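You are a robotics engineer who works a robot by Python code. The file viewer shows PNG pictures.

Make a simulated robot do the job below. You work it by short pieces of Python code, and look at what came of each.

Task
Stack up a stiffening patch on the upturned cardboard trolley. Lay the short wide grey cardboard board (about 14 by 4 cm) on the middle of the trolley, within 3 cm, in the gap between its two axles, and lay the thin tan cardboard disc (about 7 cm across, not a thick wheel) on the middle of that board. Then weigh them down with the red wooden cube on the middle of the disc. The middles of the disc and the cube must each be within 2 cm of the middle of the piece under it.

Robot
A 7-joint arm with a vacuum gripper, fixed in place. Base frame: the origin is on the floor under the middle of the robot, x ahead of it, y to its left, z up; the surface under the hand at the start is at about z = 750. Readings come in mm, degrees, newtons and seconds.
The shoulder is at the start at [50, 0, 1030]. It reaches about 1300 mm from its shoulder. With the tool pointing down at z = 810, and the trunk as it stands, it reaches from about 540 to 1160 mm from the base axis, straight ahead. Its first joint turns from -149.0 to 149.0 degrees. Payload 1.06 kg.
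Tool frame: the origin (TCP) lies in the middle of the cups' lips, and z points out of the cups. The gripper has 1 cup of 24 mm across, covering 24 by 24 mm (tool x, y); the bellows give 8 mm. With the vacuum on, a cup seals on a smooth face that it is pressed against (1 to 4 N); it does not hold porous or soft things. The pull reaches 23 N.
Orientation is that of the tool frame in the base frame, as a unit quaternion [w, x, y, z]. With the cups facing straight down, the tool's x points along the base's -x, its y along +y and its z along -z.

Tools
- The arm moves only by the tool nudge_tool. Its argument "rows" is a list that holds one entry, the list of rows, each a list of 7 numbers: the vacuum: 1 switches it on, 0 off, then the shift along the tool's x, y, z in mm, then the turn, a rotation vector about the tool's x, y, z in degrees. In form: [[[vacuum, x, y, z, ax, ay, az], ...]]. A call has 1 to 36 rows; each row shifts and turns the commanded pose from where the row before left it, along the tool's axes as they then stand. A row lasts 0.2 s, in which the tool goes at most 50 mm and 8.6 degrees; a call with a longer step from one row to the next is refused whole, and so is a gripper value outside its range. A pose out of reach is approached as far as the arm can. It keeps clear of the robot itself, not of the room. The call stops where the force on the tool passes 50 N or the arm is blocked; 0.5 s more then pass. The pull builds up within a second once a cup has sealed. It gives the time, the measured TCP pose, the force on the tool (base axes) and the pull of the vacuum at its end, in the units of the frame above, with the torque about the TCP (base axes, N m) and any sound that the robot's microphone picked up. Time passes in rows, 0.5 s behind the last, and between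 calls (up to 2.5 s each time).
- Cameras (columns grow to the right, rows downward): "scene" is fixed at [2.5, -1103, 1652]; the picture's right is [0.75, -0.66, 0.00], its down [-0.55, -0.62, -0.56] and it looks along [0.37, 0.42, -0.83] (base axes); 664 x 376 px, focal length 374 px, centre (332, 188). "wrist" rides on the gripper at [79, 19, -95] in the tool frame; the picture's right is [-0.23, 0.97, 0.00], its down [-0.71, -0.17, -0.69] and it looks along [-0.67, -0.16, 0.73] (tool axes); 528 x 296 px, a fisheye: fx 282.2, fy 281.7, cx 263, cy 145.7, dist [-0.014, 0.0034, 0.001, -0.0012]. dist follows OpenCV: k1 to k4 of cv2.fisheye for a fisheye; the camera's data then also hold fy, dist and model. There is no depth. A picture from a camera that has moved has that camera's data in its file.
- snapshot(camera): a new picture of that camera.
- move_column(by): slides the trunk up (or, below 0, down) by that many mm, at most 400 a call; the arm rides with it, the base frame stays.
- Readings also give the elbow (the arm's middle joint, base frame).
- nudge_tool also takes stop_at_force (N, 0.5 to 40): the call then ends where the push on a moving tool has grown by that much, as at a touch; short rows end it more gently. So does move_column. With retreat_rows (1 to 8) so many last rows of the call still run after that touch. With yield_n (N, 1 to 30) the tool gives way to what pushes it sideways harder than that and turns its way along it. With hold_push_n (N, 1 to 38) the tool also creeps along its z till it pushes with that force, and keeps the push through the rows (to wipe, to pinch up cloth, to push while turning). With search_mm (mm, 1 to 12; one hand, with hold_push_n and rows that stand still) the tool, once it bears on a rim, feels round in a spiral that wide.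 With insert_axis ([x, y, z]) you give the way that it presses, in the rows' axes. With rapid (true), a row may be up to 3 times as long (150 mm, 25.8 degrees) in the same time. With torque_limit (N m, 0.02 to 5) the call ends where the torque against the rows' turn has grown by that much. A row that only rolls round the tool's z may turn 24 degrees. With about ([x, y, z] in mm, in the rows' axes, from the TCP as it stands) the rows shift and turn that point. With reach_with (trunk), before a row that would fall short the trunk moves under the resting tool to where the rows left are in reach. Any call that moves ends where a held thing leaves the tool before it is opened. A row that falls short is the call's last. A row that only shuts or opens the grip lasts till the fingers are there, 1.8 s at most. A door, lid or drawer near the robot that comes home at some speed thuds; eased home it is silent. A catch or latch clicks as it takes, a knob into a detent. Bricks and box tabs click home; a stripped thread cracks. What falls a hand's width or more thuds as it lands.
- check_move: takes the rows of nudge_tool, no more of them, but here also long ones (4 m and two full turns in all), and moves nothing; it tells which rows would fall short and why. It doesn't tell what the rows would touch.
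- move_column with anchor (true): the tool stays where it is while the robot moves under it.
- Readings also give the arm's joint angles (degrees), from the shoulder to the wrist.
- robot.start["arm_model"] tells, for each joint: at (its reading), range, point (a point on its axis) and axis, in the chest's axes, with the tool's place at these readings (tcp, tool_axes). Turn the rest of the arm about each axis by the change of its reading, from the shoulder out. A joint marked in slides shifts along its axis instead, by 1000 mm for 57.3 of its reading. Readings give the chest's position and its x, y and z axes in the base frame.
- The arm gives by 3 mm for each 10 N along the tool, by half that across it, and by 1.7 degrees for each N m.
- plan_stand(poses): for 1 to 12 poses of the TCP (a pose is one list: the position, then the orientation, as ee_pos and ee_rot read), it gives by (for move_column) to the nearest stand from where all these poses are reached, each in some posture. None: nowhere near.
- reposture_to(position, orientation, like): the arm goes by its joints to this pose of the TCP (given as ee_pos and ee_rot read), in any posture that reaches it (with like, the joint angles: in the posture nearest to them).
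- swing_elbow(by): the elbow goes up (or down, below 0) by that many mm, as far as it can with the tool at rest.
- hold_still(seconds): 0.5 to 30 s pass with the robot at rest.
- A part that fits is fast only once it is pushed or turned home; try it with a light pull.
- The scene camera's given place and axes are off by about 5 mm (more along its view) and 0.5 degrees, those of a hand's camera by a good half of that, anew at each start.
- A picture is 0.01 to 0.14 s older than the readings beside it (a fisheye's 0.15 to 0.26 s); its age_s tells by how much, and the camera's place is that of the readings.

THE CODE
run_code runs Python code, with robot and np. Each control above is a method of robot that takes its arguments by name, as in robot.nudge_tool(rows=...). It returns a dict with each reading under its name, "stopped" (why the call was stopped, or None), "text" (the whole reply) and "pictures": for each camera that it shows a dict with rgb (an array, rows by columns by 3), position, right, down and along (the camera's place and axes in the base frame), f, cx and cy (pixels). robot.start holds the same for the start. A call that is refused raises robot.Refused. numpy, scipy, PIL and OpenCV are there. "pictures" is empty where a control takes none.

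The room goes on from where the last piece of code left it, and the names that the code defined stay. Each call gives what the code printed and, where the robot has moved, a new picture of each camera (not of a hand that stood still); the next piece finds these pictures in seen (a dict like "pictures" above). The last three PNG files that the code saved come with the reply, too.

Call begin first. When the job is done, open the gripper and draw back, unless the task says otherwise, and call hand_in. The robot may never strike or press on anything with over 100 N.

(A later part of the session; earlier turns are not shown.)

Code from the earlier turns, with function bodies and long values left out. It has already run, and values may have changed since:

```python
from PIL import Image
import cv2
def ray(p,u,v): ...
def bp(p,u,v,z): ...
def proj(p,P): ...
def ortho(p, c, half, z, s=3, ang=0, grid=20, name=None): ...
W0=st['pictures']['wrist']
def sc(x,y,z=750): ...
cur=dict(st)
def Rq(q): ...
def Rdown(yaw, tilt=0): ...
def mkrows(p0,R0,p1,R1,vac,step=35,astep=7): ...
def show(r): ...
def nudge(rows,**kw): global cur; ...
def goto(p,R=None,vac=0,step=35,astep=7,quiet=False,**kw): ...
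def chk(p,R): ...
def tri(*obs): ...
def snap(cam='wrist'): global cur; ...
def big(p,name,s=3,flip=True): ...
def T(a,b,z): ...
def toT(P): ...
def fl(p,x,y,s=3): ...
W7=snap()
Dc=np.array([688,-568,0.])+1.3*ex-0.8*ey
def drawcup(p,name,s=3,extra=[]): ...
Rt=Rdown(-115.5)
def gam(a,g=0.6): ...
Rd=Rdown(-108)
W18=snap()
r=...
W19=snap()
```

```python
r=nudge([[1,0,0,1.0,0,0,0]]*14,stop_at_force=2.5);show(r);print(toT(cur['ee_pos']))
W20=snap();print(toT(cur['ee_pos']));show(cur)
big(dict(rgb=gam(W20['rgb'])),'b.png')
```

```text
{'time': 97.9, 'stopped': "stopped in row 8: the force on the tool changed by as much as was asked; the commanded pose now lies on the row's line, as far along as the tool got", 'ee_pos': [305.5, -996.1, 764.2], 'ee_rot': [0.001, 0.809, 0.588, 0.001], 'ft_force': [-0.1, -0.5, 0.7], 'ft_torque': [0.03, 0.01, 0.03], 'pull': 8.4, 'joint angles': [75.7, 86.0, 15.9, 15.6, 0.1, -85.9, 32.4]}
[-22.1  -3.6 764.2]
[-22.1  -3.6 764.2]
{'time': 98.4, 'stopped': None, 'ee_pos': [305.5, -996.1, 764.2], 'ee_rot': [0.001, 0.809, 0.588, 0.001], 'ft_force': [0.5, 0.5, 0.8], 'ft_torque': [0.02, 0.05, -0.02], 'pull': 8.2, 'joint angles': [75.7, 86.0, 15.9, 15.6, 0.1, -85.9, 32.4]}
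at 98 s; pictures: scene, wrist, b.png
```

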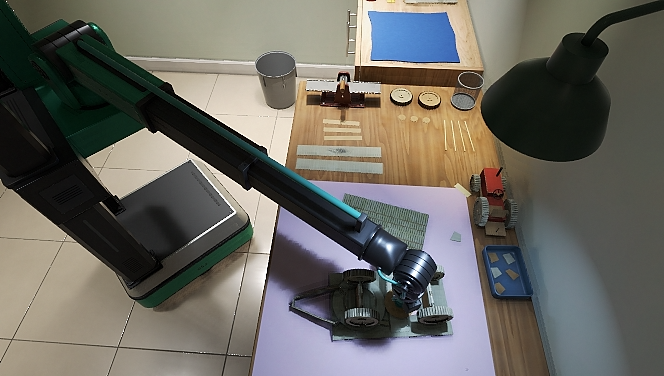

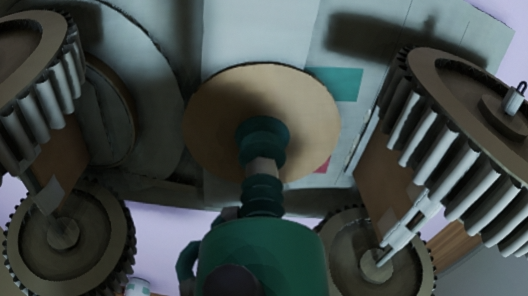

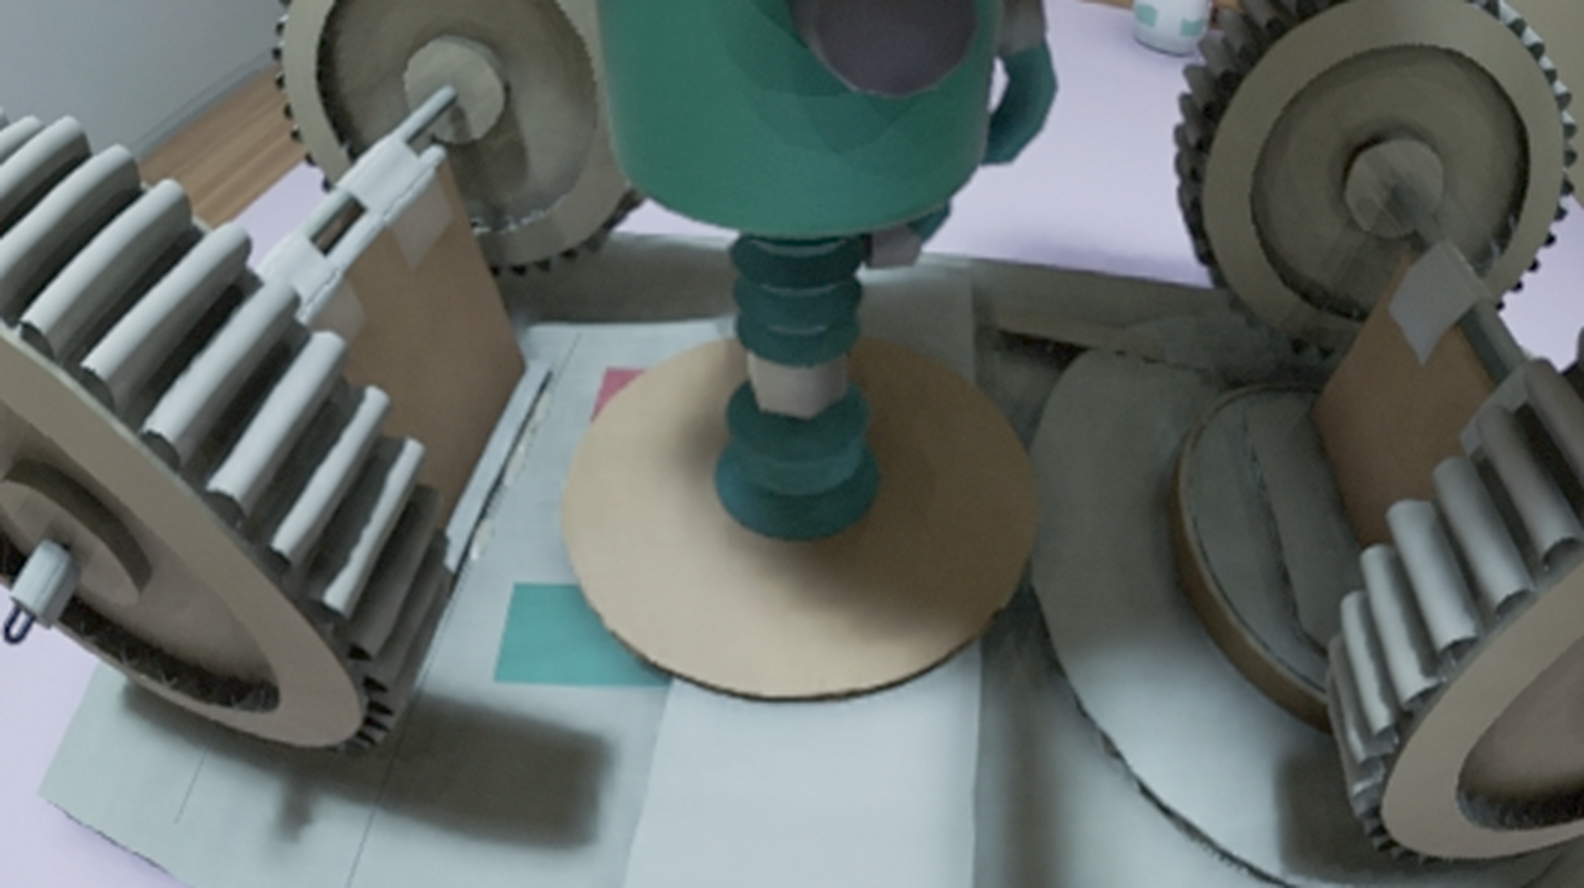

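```python
r=nudge([[1,0,0,1.0,0,0,0]]+[[1,0,0,0,0,0,0]]*5);show(r)
r=nudge([[0,0,0,0,0,0,0]]*6);show(r)
r=nudge([[0,0,0,-1.5,0,0,0]]*5+[[0,0,0,-5,0,0,0]]*7);show(r)
W21=snap()
big(dict(rgb=gam(W21['rgb'])),'b.png')
r=goto(T(-18,-4,880),Rd,step=15)
r=goto(T(-10,-55,900),Rt,step=20)
W22=snap()
Image.fromarray(gam(ortho(W22,T(0,0,0),(150,100),761,s=4,ang=141,grid=10))).save('a.png')
```

```text
{'time': 99.6, 'stopped': None, 'ee_pos': [304.8, -995.4, 763.8], 'ee_rot': [0.0, 0.809, 0.588, 0.001], 'ft_force': [-0.2, -1.1, 2.7], 'ft_torque': [0.05, 0.08, -0.03], 'pull': 7.8, 'joint angles': [75.7, 85.9, 15.9, 15.6, 0.0, -85.9, 32.5]}
{'time': 101.4, 'stopped': None, 'ee_pos': [305.0, -995.5, 763.4], 'ee_rot': [0.0, 0.809, 0.588, 0.001], 'ft_force': [0.6, -0.3, 0.5], 'ft_torque': [0.02, -0.01, 0.03], 'pull': 0.1, 'joint angles': [75.7, 85.9, 15.9, 15.6, 0.0, -85.9, 32.5]}
{'time': 104.3, 'stopped': None, 'ee_pos': [305.2, -996.4, 807.0], 'ee_rot': [0.0, 0.809, 0.588, 0.001], 'ft_force': [-0.3, 0.4, 0.8], 'ft_torque': [0.0, 0.02, -0.03], 'pull': 0.1, 'joint angles': [75.7, 88.3, 15.8, 15.6, 0.0, -88.3, 32.5]}
{'time': 106.3, 'stopped': None, 'ee_pos': [302.0, -991.8, 878.7], 'ee_rot': [0.0, 0.809, 0.588, 0.001], 'ft_force': [-0.4, -0.1, -0.7], 'ft_torque': [-0.01, 0.02, -0.01], 'pull': 0.1, 'joint angles': [75.7, 92.4, 15.7, 15.5, 0.0, -92.4, 32.4]}
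{'time': 107.3, 'stopped': None, 'ee_pos': [328.8, -947.7, 901.0], 'ee_rot': [0.001, 0.846, 0.533, -0.001], 'ft_force': [-0.4, -0.5, 0.4], 'ft_torque': [-0.01, -0.01, 0.0], 'pull': 0.0, 'joint angles': [73.6, 93.7, 14.7, 14.5, 0.0, -93.6, 41.9]}
at 108 s; pictures: scene, wrist, b.png, a.png
```

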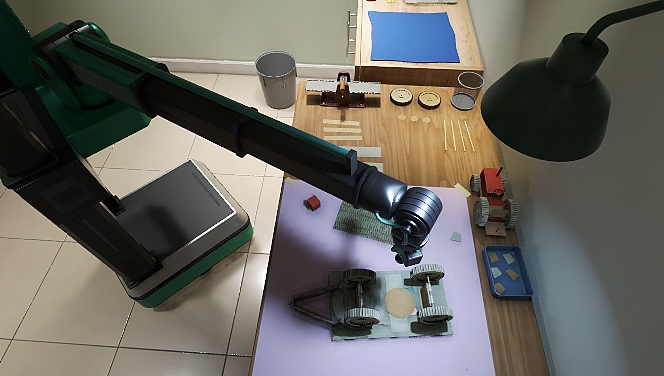

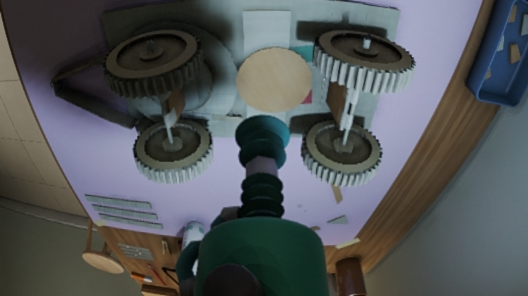

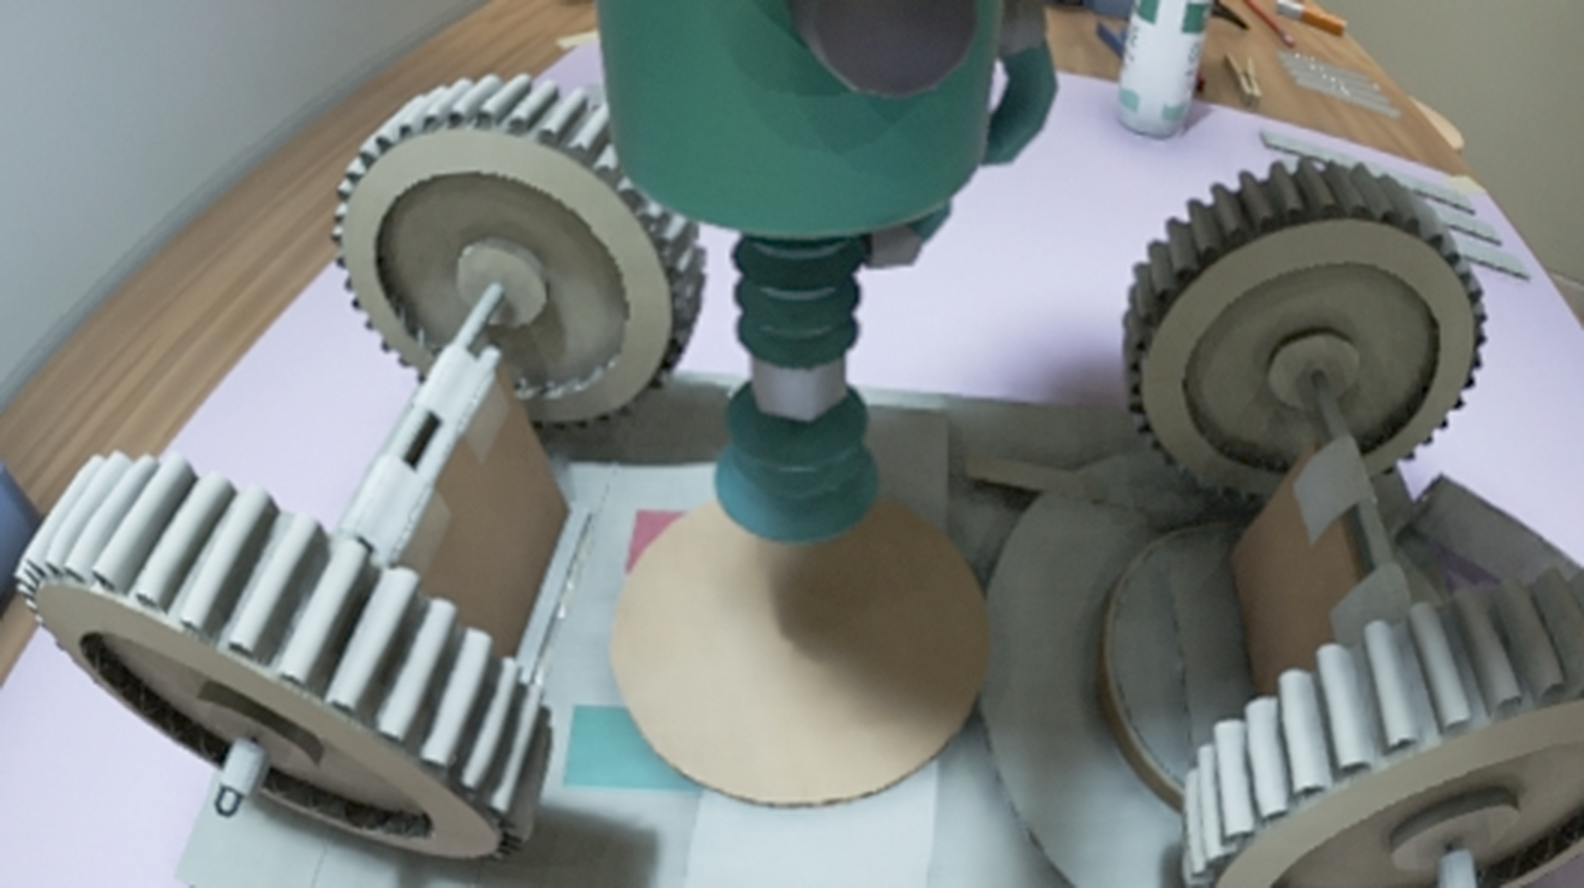

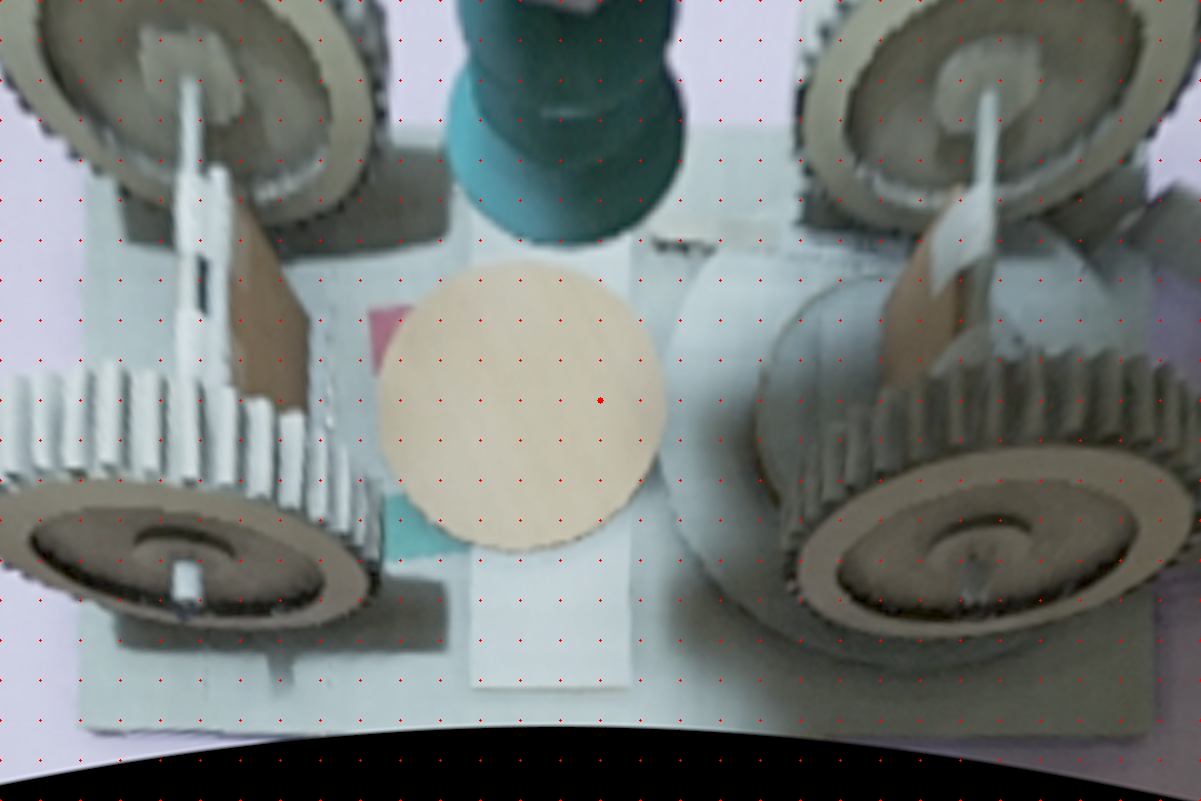

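```python
Rc=Rdown(-108)
r=goto([335,-630,900],Rc,step=30)
W23=snap()
r=goto([330,-640,830],Rc,step=15)
W24=snap()
Image.fromarray(gam(ortho(W23,(328,-645),(50,50),776,s=8,ang=0,grid=10))).save('a.png')
Image.fromarray(gam(ortho(W24,(328,-645),(50,50),776,s=8,ang=0,grid=10))).save('b.png')
big(dict(rgb=gam(W24['rgb'])),'c.png')
```

```text
{'time': 110.5, 'stopped': None, 'ee_pos': [335.9, -629.7, 897.8], 'ee_rot': [0.002, 0.809, 0.587, -0.002], 'ft_force': [-0.2, 0.1, 1.0], 'ft_torque': [-0.01, 0.01, 0.01], 'pull': 0.1, 'joint angles': [65.5, 95.1, 6.2, 6.0, -0.2, -94.8, 42.7]}
{'time': 112.4, 'stopped': None, 'ee_pos': [330.5, -639.8, 831.9], 'ee_rot': [0.002, 0.809, 0.587, -0.002], 'ft_force': [-0.3, 0.1, -0.7], 'ft_torque': [0.02, 0.0, 0.03], 'pull': 0.1, 'joint angles': [66.3, 89.5, 6.3, 6.1, -0.2, -89.3, 41.9]}
at 113 s; pictures: scene, wrist, a.png, b.png, c.png
```

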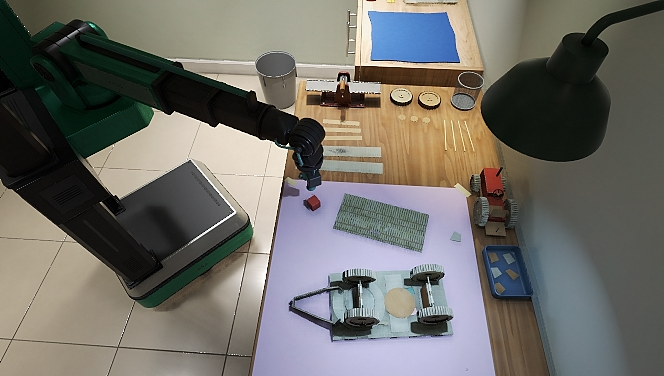

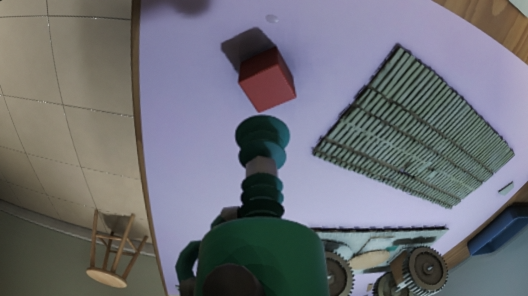

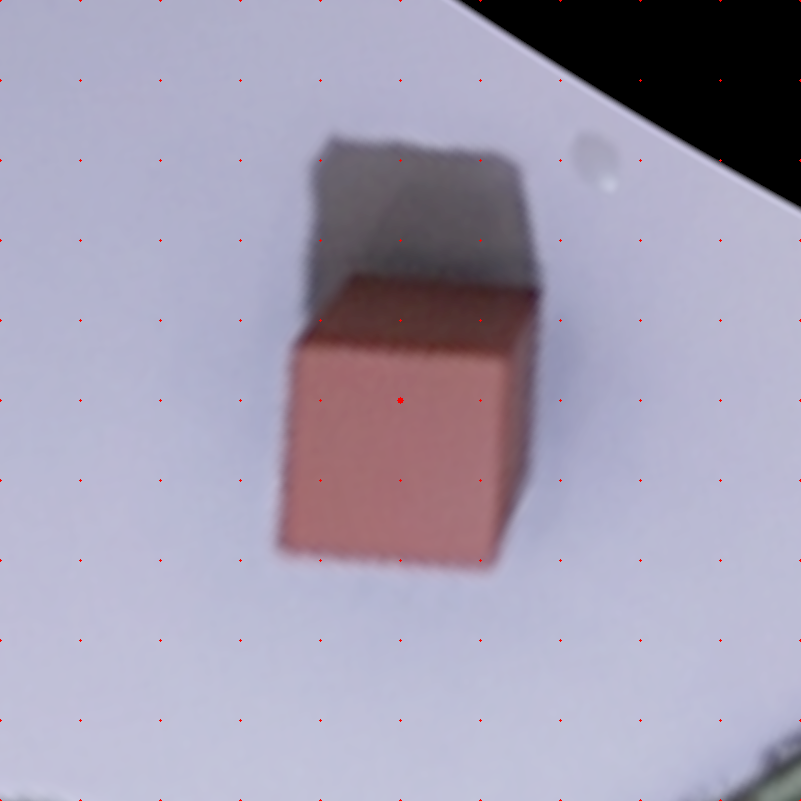

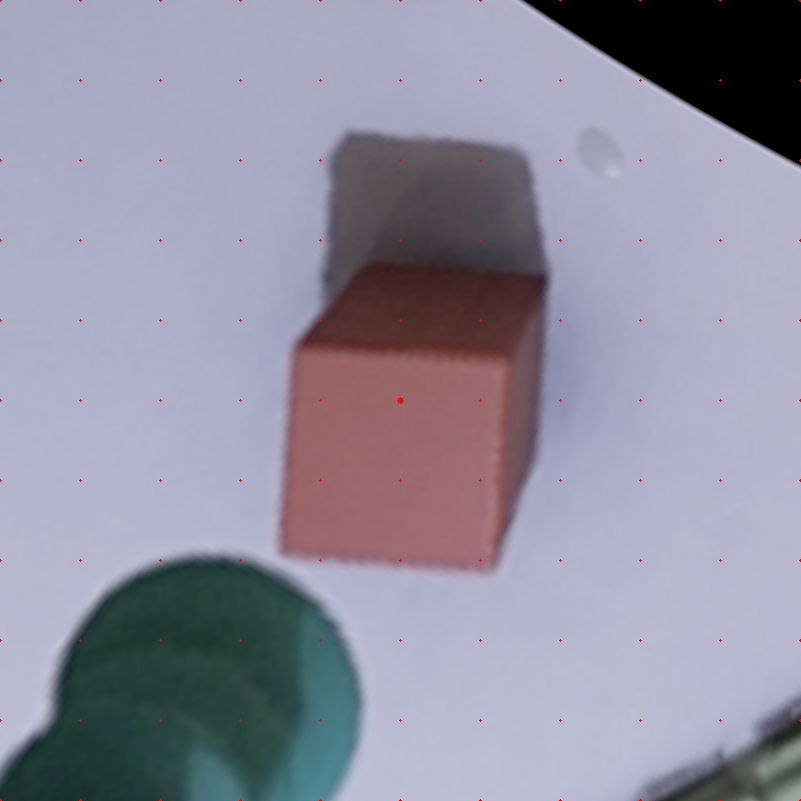

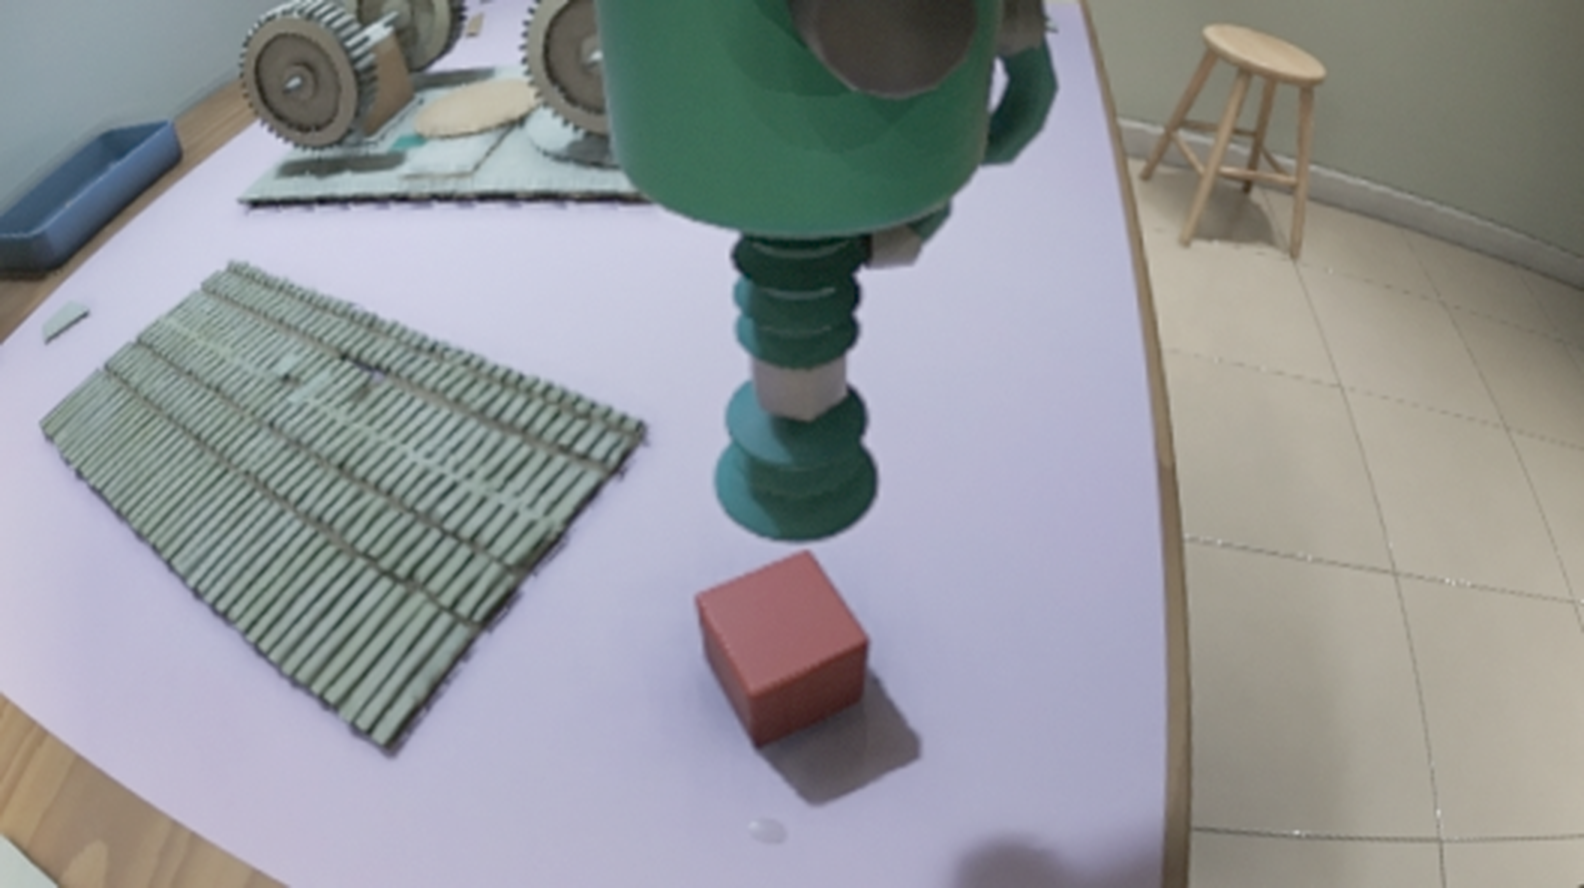

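```python
Kc=np.array([327.6,-651.5])
r=goto([Kc[0]+0.5,Kc[1]+1.0,798],Rc,step=8)
W25=snap();show(cur)
o1=gam(ortho(W25,cur['ee_pos'],(30,30),cur['ee_pos'][2],s=10,ang=0,grid=5))
o2=gam(ortho(W25,cur['ee_pos'],(30,30),776,s=10,ang=0,grid=5))
for o in (o1,o2): cv2.circle(o,(300,300),120,(255,255,0),1)
Image.fromarray(np.hstack([o1,o2])).save('a.png')
```

```text
{'time': 114.1, 'stopped': None, 'ee_pos': [327.9, -651.6, 797.2], 'ee_rot': [-0.003, 0.81, 0.586, 0.001], 'ft_force': [0.9, -0.2, 0.8], 'ft_torque': [-0.01, -0.01, 0.01], 'pull': 0.0, 'joint angles': [66.9, 86.9, 6.7, 6.5, 0.0, -87.1, 41.3]}
{'time': 114.6, 'stopped': None, 'ee_pos': [327.9, -651.3, 797.6], 'ee_rot': [-0.003, 0.81, 0.586, 0.0], 'ft_force': [0.8, 0.5, 0.0], 'ft_torque': [0.0, 0.02, 0.01], 'pull': 0.0, 'joint angles': [66.9, 86.9, 6.7, 6.4, 0.0, -87.1, 41.3]}
at 115 s; pictures: scene, wrist, a.png
```

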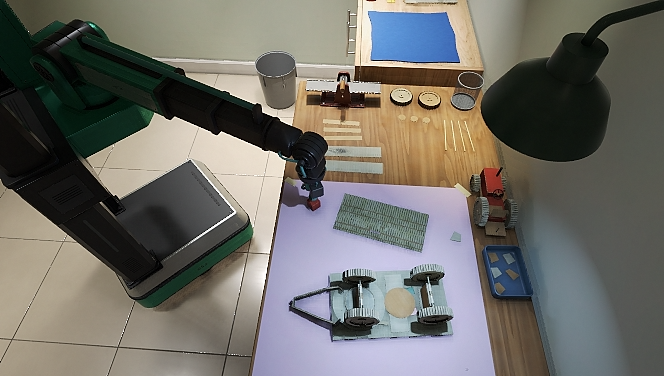

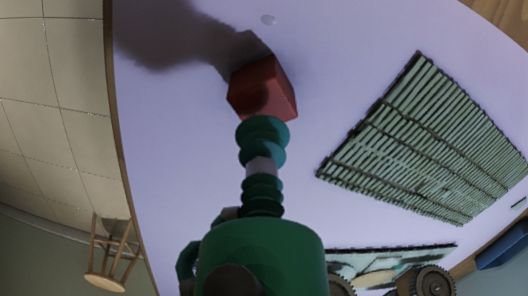

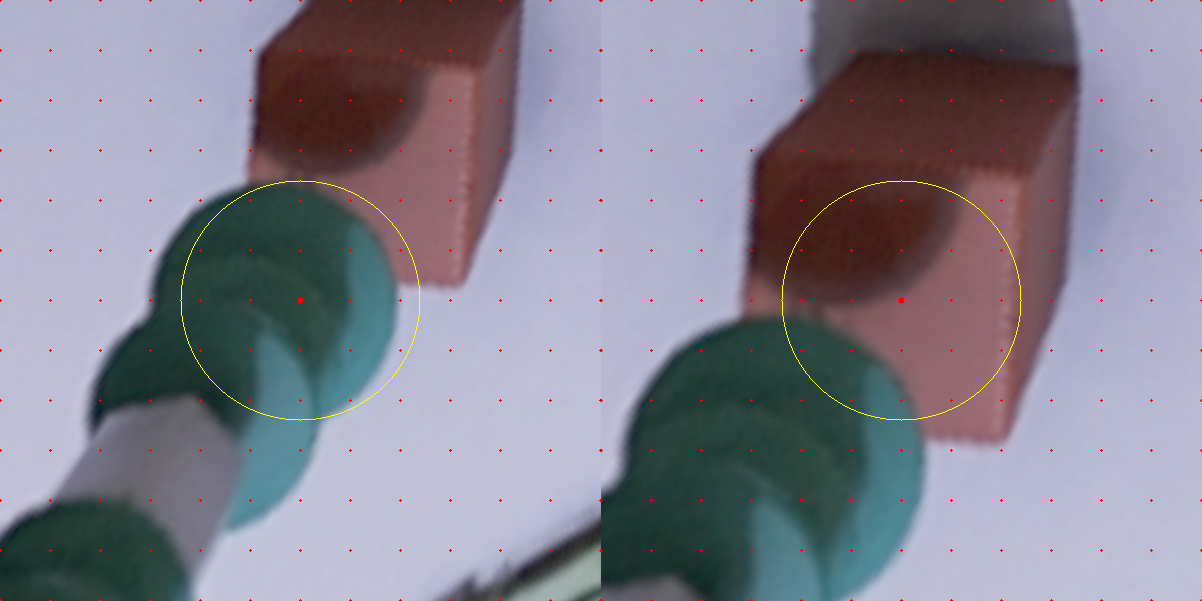

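```python
r=goto(np.array(cur['ee_pos'])+[0.5,0.2,-14],None,step=3.5)
W26=snap();show(cur)
r=nudge([[0,0,0,1.0,0,0,0]]*14,stop_at_force=2.0);show(r)
r=nudge([[1,0,0,0,0,0,0]]*6);show(r)
W27=robot.snapshot(camera='wrist')['pictures']['wrist']
o1=gam(ortho(W27,cur['ee_pos'],(30,30),cur['ee_pos'][2],s=10,ang=0,grid=5))
Image.fromarray(o1).save('a.png')
```

```text
{'time': 116.1, 'stopped': None, 'ee_pos': [329.6, -648.9, 784.0], 'ee_rot': [-0.003, 0.81, 0.586, 0.0], 'ft_force': [0.0, 0.3, 0.7], 'ft_torque': [-0.01, -0.01, -0.01], 'pull': 0.0, 'joint angles': [66.8, 85.7, 6.7, 6.5, 0.0, -85.9, 41.4]}
{'time': 116.6, 'stopped': None, 'ee_pos': [329.6, -649.0, 783.8], 'ee_rot': [-0.003, 0.81, 0.586, 0.0], 'ft_force': [0.5, 0.2, -1.1], 'ft_torque': [0.01, -0.03, -0.02], 'pull': 0.1, 'joint angles': [66.8, 85.7, 6.7, 6.5, 0.0, -85.9, 41.4]}
{'time': 119.2, 'stopped': "stopped in row 11: the force on the tool changed by as much as was asked; the commanded pose now lies on the row's line, as far along as the tool got", 'ee_pos': [328.3, -649.6, 776.4], 'ee_rot': [-0.003, 0.81, 0.586, 0.0], 'ft_force': [0.8, -0.5, 1.4], 'ft_torque': [0.0, -0.02, -0.02], 'pull': 0.0, 'joint angles': [66.9, 85.1, 6.7, 6.5, 0.0, -85.3, 41.3]}
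{'time': 120.8, 'stopped': None, 'ee_pos': [328.2, -649.5, 776.3], 'ee_rot': [-0.003, 0.81, 0.586, 0.0], 'ft_force': [-1.0, 0.9, 2.0], 'ft_torque': [0.01, 0.04, 0.0], 'pull': 22.7, 'joint angles': [66.9, 85.1, 6.7, 6.5, -0.1, -85.3, 41.3]}
at 121 s; pictures: scene, wrist, a.png
```

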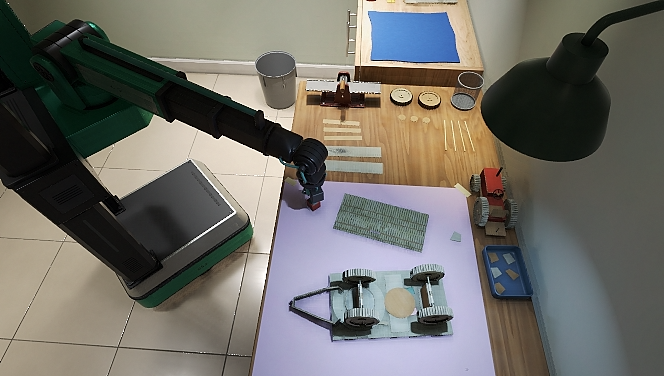

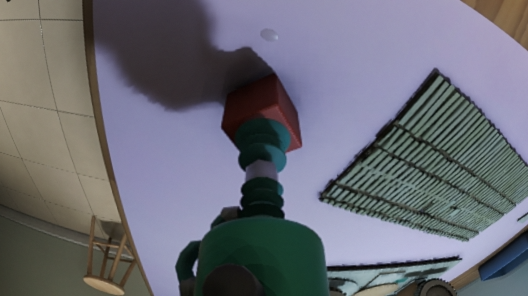

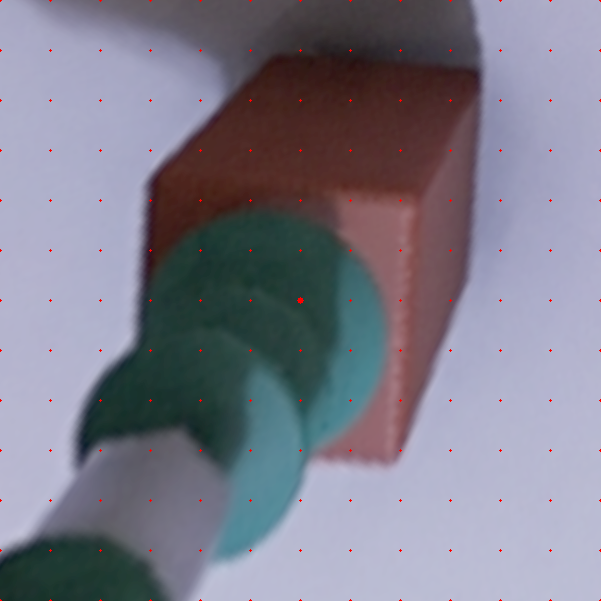

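```python
r=nudge([[1,0,0,-2,0,0,0]]*4+[[1,0,0,-6,0,0,0]]*4+[[1,0,0,-14,0,0,0]]*8);show(r)
if r['pull']>15:
    r=goto(T(-18,-3,915),Rd,vac=1,step=18)
    r=goto(T(-18,-3,850),Rd,vac=1,step=5,stop_at_force=3)
    if not r['stopped']:
        r=goto(T(-18,-3,802),Rd,vac=1,step=4,stop_at_force=3)
W28=snap();print(toT(cur['ee_pos']))
big(dict(rgb=gam(W28['rgb'])),'b.png')
Image.fromarray(gam(ortho(W28,T(0,0,0),(80,70),763,s=6,ang=141,grid=10))).save('a.png')
```

```text
{'time': 124.3, 'stopped': None, 'ee_pos': [327.7, -650.4, 920.4], 'ee_rot': [-0.003, 0.81, 0.586, 0.0], 'ft_force': [0.5, 0.3, -0.7], 'ft_torque': [-0.01, 0.02, -0.01], 'pull': 23.1, 'joint angles': [66.9, 96.7, 6.8, 6.6, 0.0, -96.9, 41.3]}
{'time': 128.7, 'stopped': None, 'ee_pos': [303.8, -994.2, 913.9], 'ee_rot': [-0.003, 0.81, 0.586, 0.001], 'ft_force': [-0.4, -0.1, -0.5], 'ft_torque': [0.03, 0.01, 0.01], 'pull': 22.8, 'joint angles': [75.7, 94.3, 15.8, 15.7, -0.1, -94.5, 32.5]}
{'time': 131.7, 'stopped': None, 'ee_pos': [300.9, -993.6, 850.6], 'ee_rot': [0.001, 0.808, 0.589, 0.001], 'ft_force': [0.5, 0.4, -0.3], 'ft_torque': [0.0, -0.01, 0.04], 'pull': 22.6, 'joint angles': [75.8, 90.7, 15.7, 15.5, 0.1, -90.7, 32.1]}
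{'time': 134.7, 'stopped': None, 'ee_pos': [301.4, -995.2, 801.9], 'ee_rot': [0.001, 0.808, 0.589, 0.001], 'ft_force': [-0.6, 0.4, -0.4], 'ft_torque': [-0.01, 0.02, -0.02], 'pull': 23.4, 'joint angles': [75.8, 88.1, 15.7, 15.6, 0.1, -88.0, 32.1]}
[-18.4  -1.8 801.9]
at 135 s; pictures: scene, wrist, b.png, a.png
```

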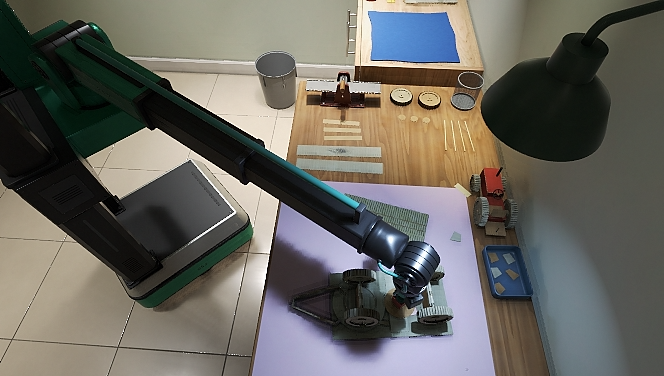

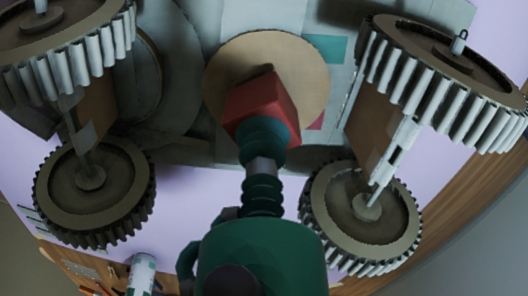

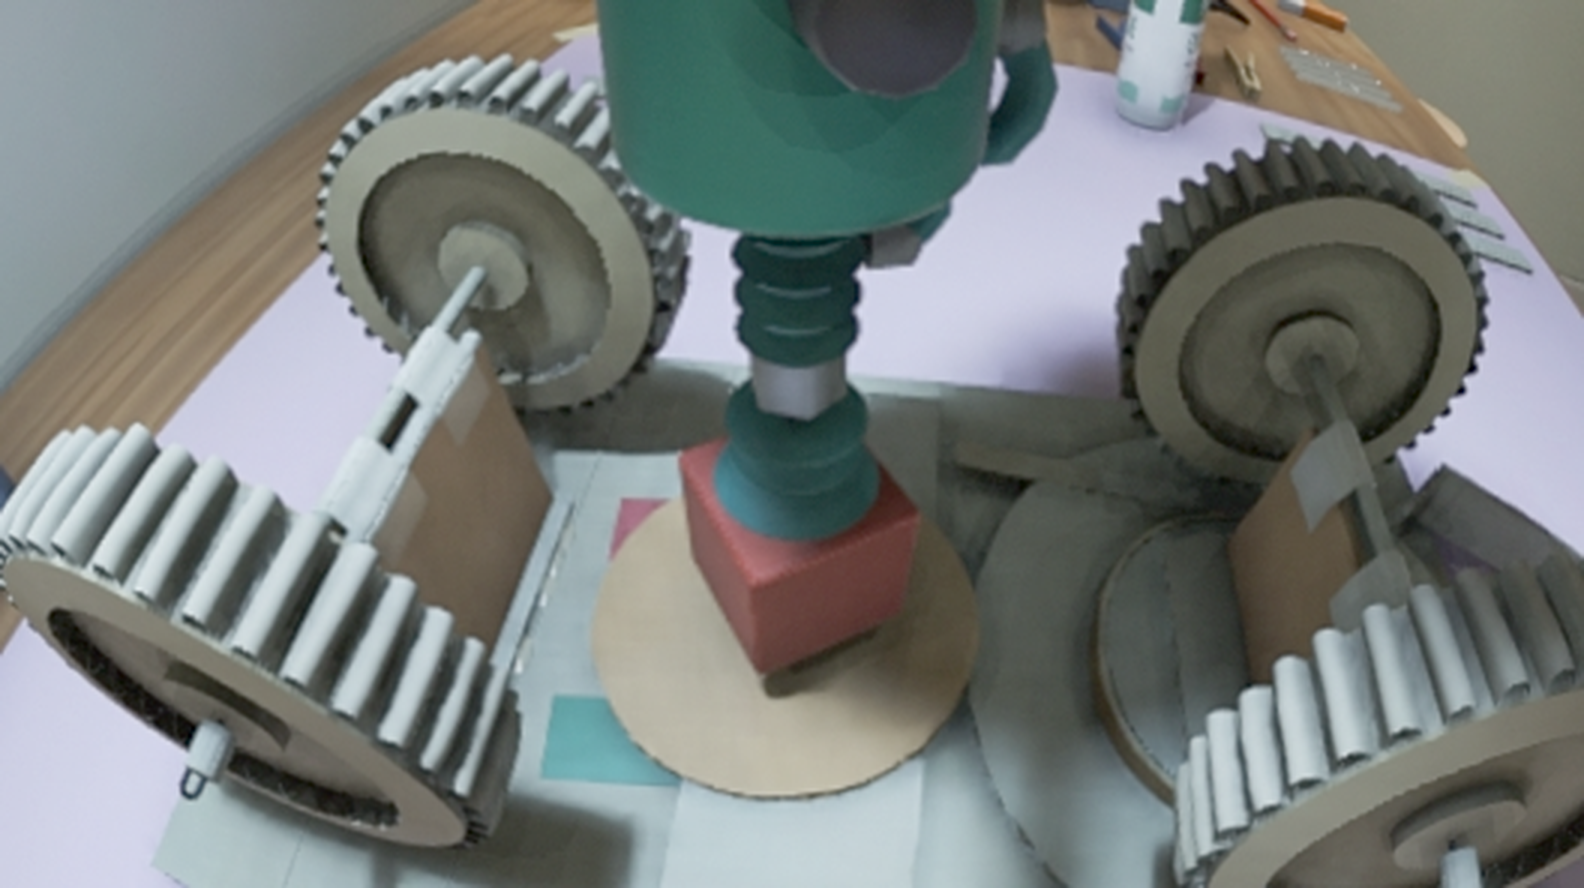

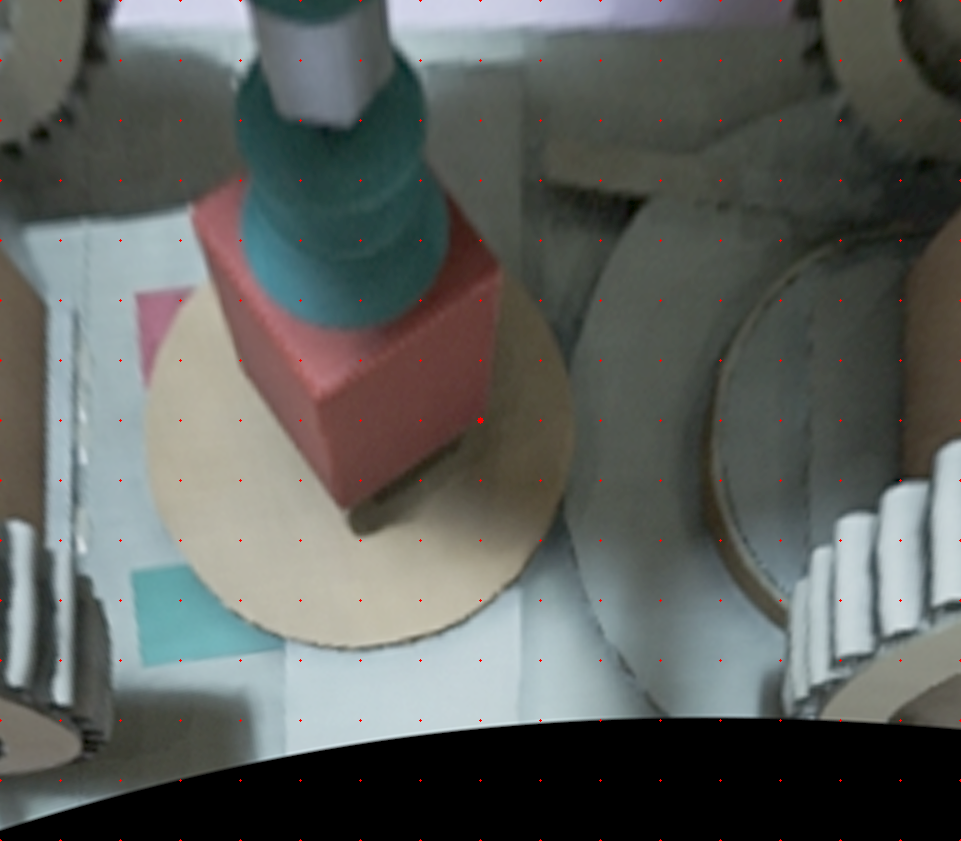

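```python
r=nudge([[1,0,0,1.0,0,0,0]]*18,stop_at_force=2.5);show(r);print(toT(cur['ee_pos']))
r=nudge([[1,0,0,0.7,0,0,0]]+[[1,0,0,0,0,0,0]]*5);show(r)
W29=robot.snapshot(camera='wrist')['pictures']['wrist']
Image.fromarray(gam(ortho(W29,T(0,0,0),(80,70),763,s=6,ang=141,grid=10))).save('a.png')
```

```text
{'time': 138.2, 'stopped': "stopped in row 13: the force on the tool changed by as much as was asked; the commanded pose now lies on the row's line, as far along as the tool got", 'ee_pos': [301.5, -993.9, 793.2], 'ee_rot': [0.001, 0.808, 0.589, 0.001], 'ft_force': [1.3, -0.4, 0.8], 'ft_torque': [0.01, -0.01, 0.04], 'pull': 23.1, 'joint angles': [75.8, 87.5, 15.7, 15.6, 0.1, -87.5, 32.1]}
[-17.6  -2.8 793.2]
{'time': 139.5, 'stopped': None, 'ee_pos': [301.6, -993.9, 792.9], 'ee_rot': [0.001, 0.808, 0.589, 0.001], 'ft_force': [0.4, -1.3, 2.5], 'ft_torque': [0.03, 0.02, 0.03], 'pull': 22.8, 'joint angles': [75.8, 87.5, 15.8, 15.6, 0.1, -87.5, 32.1]}
at 140 s; pictures: scene, wrist, a.png
```

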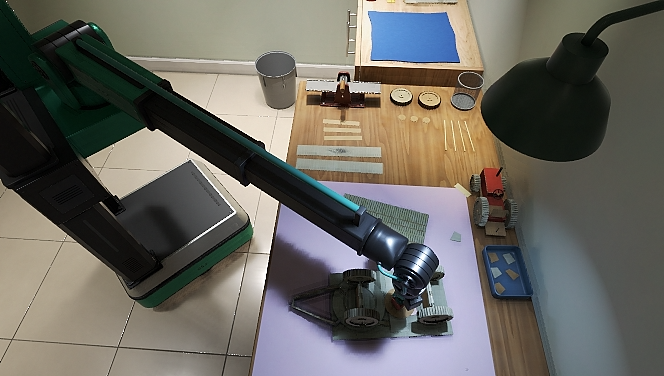

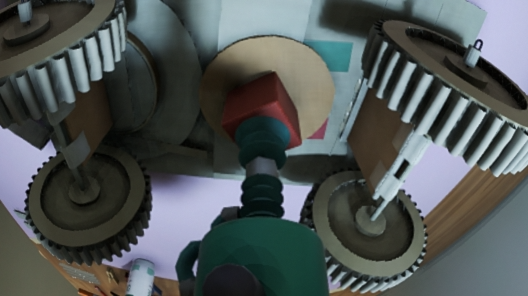

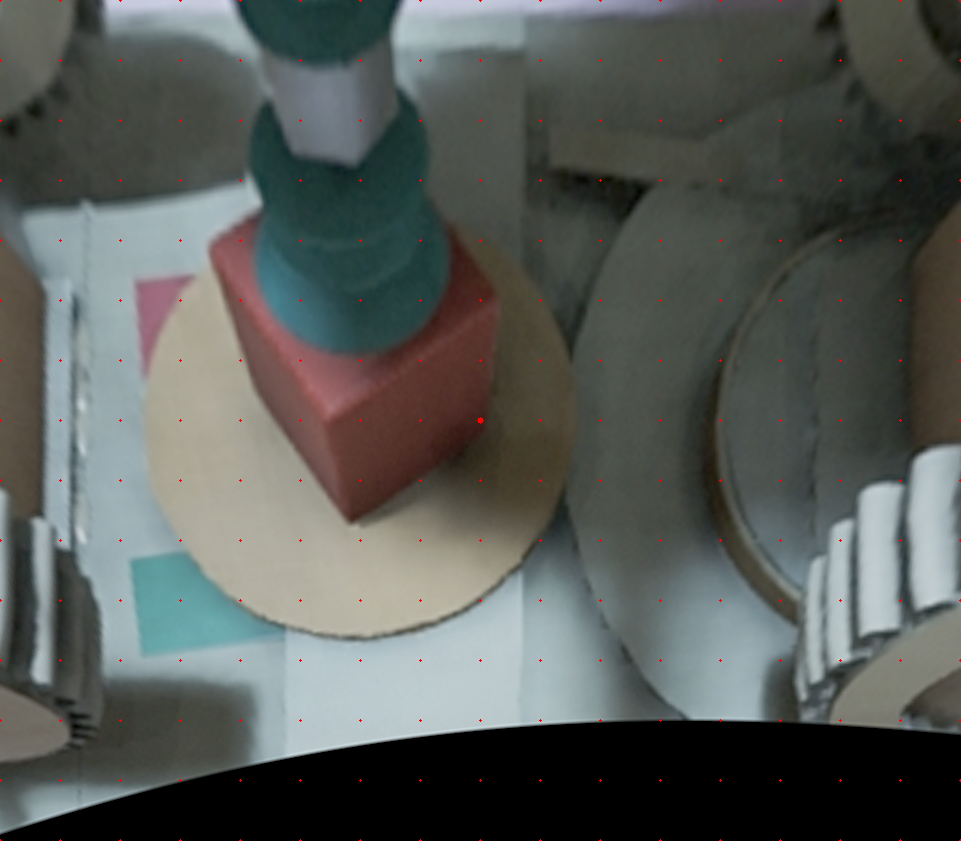

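```python
r=nudge([[0,0,0,0,0,0,0]]*7);show(r)
r=nudge([[0,0,0,-1.5,0,0,0]]*5+[[0,0,0,-5,0,0,0]]*5+[[0,0,0,-15,0,0,0]]*5);show(r)
r=goto(T(-14,-40,930),Rt,step=15)
W30=snap()
Image.fromarray(gam(ortho(W30,T(0,0,0),(150,100),762,s=4,ang=141,grid=10))).save('a.png')
r=goto(T(30,-200,900),Rt,step=25)
r=goto(T(30,-200,810),Rt,step=15)
W31=snap()
big(dict(rgb=gam(W31['rgb'],0.7)),'b.png')
```

```text
{'time': 141.6, 'stopped': None, 'ee_pos': [302.6, -993.9, 793.7], 'ee_rot': [0.001, 0.808, 0.589, 0.001], 'ft_force': [0.3, 0.8, 0.1], 'ft_torque': [-0.02, -0.01, -0.01], 'pull': 0.0, 'joint angles': [75.7, 87.5, 15.7, 15.6, 0.1, -87.5, 32.1]}
{'time': 145.0, 'stopped': None, 'ee_pos': [302.2, -993.7, 899.4], 'ee_rot': [0.001, 0.808, 0.589, 0.001], 'ft_force': [0.0, 0.1, 0.2], 'ft_torque': [-0.01, 0.01, -0.03], 'pull': 0.0, 'joint angles': [75.8, 93.5, 15.8, 15.6, 0.1, -93.5, 32.1]}
{'time': 146.3, 'stopped': None, 'ee_pos': [321.9, -964.3, 930.4], 'ee_rot': [0.001, 0.845, 0.535, 0.001], 'ft_force': [-0.4, 0.2, -0.7], 'ft_torque': [-0.01, 0.03, -0.03], 'pull': 0.0, 'joint angles': [74.2, 95.3, 15.1, 15.0, 0.0, -95.3, 41.1]}
{'time': 148.6, 'stopped': None, 'ee_pos': [390.1, -808.8, 899.3], 'ee_rot': [0.0, 0.847, 0.532, 0.0], 'ft_force': [0.1, 0.1, 0.4], 'ft_torque': [0.07, -0.01, -0.01], 'pull': 0.1, 'joint angles': [67.3, 94.1, 11.5, 11.4, -0.1, -93.9, 48.5]}
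{'time': 150.3, 'stopped': None, 'ee_pos': [387.8, -811.5, 810.1], 'ee_rot': [0.0, 0.845, 0.535, 0.0], 'ft_force': [1.3, 1.1, -0.3], 'ft_torque': [0.01, 0.01, 0.0], 'pull': 0.1, 'joint angles': [67.4, 88.3, 11.5, 11.4, 0.0, -88.2, 47.9]}
at 151 s; pictures: scene, wrist, a.png, b.png
```

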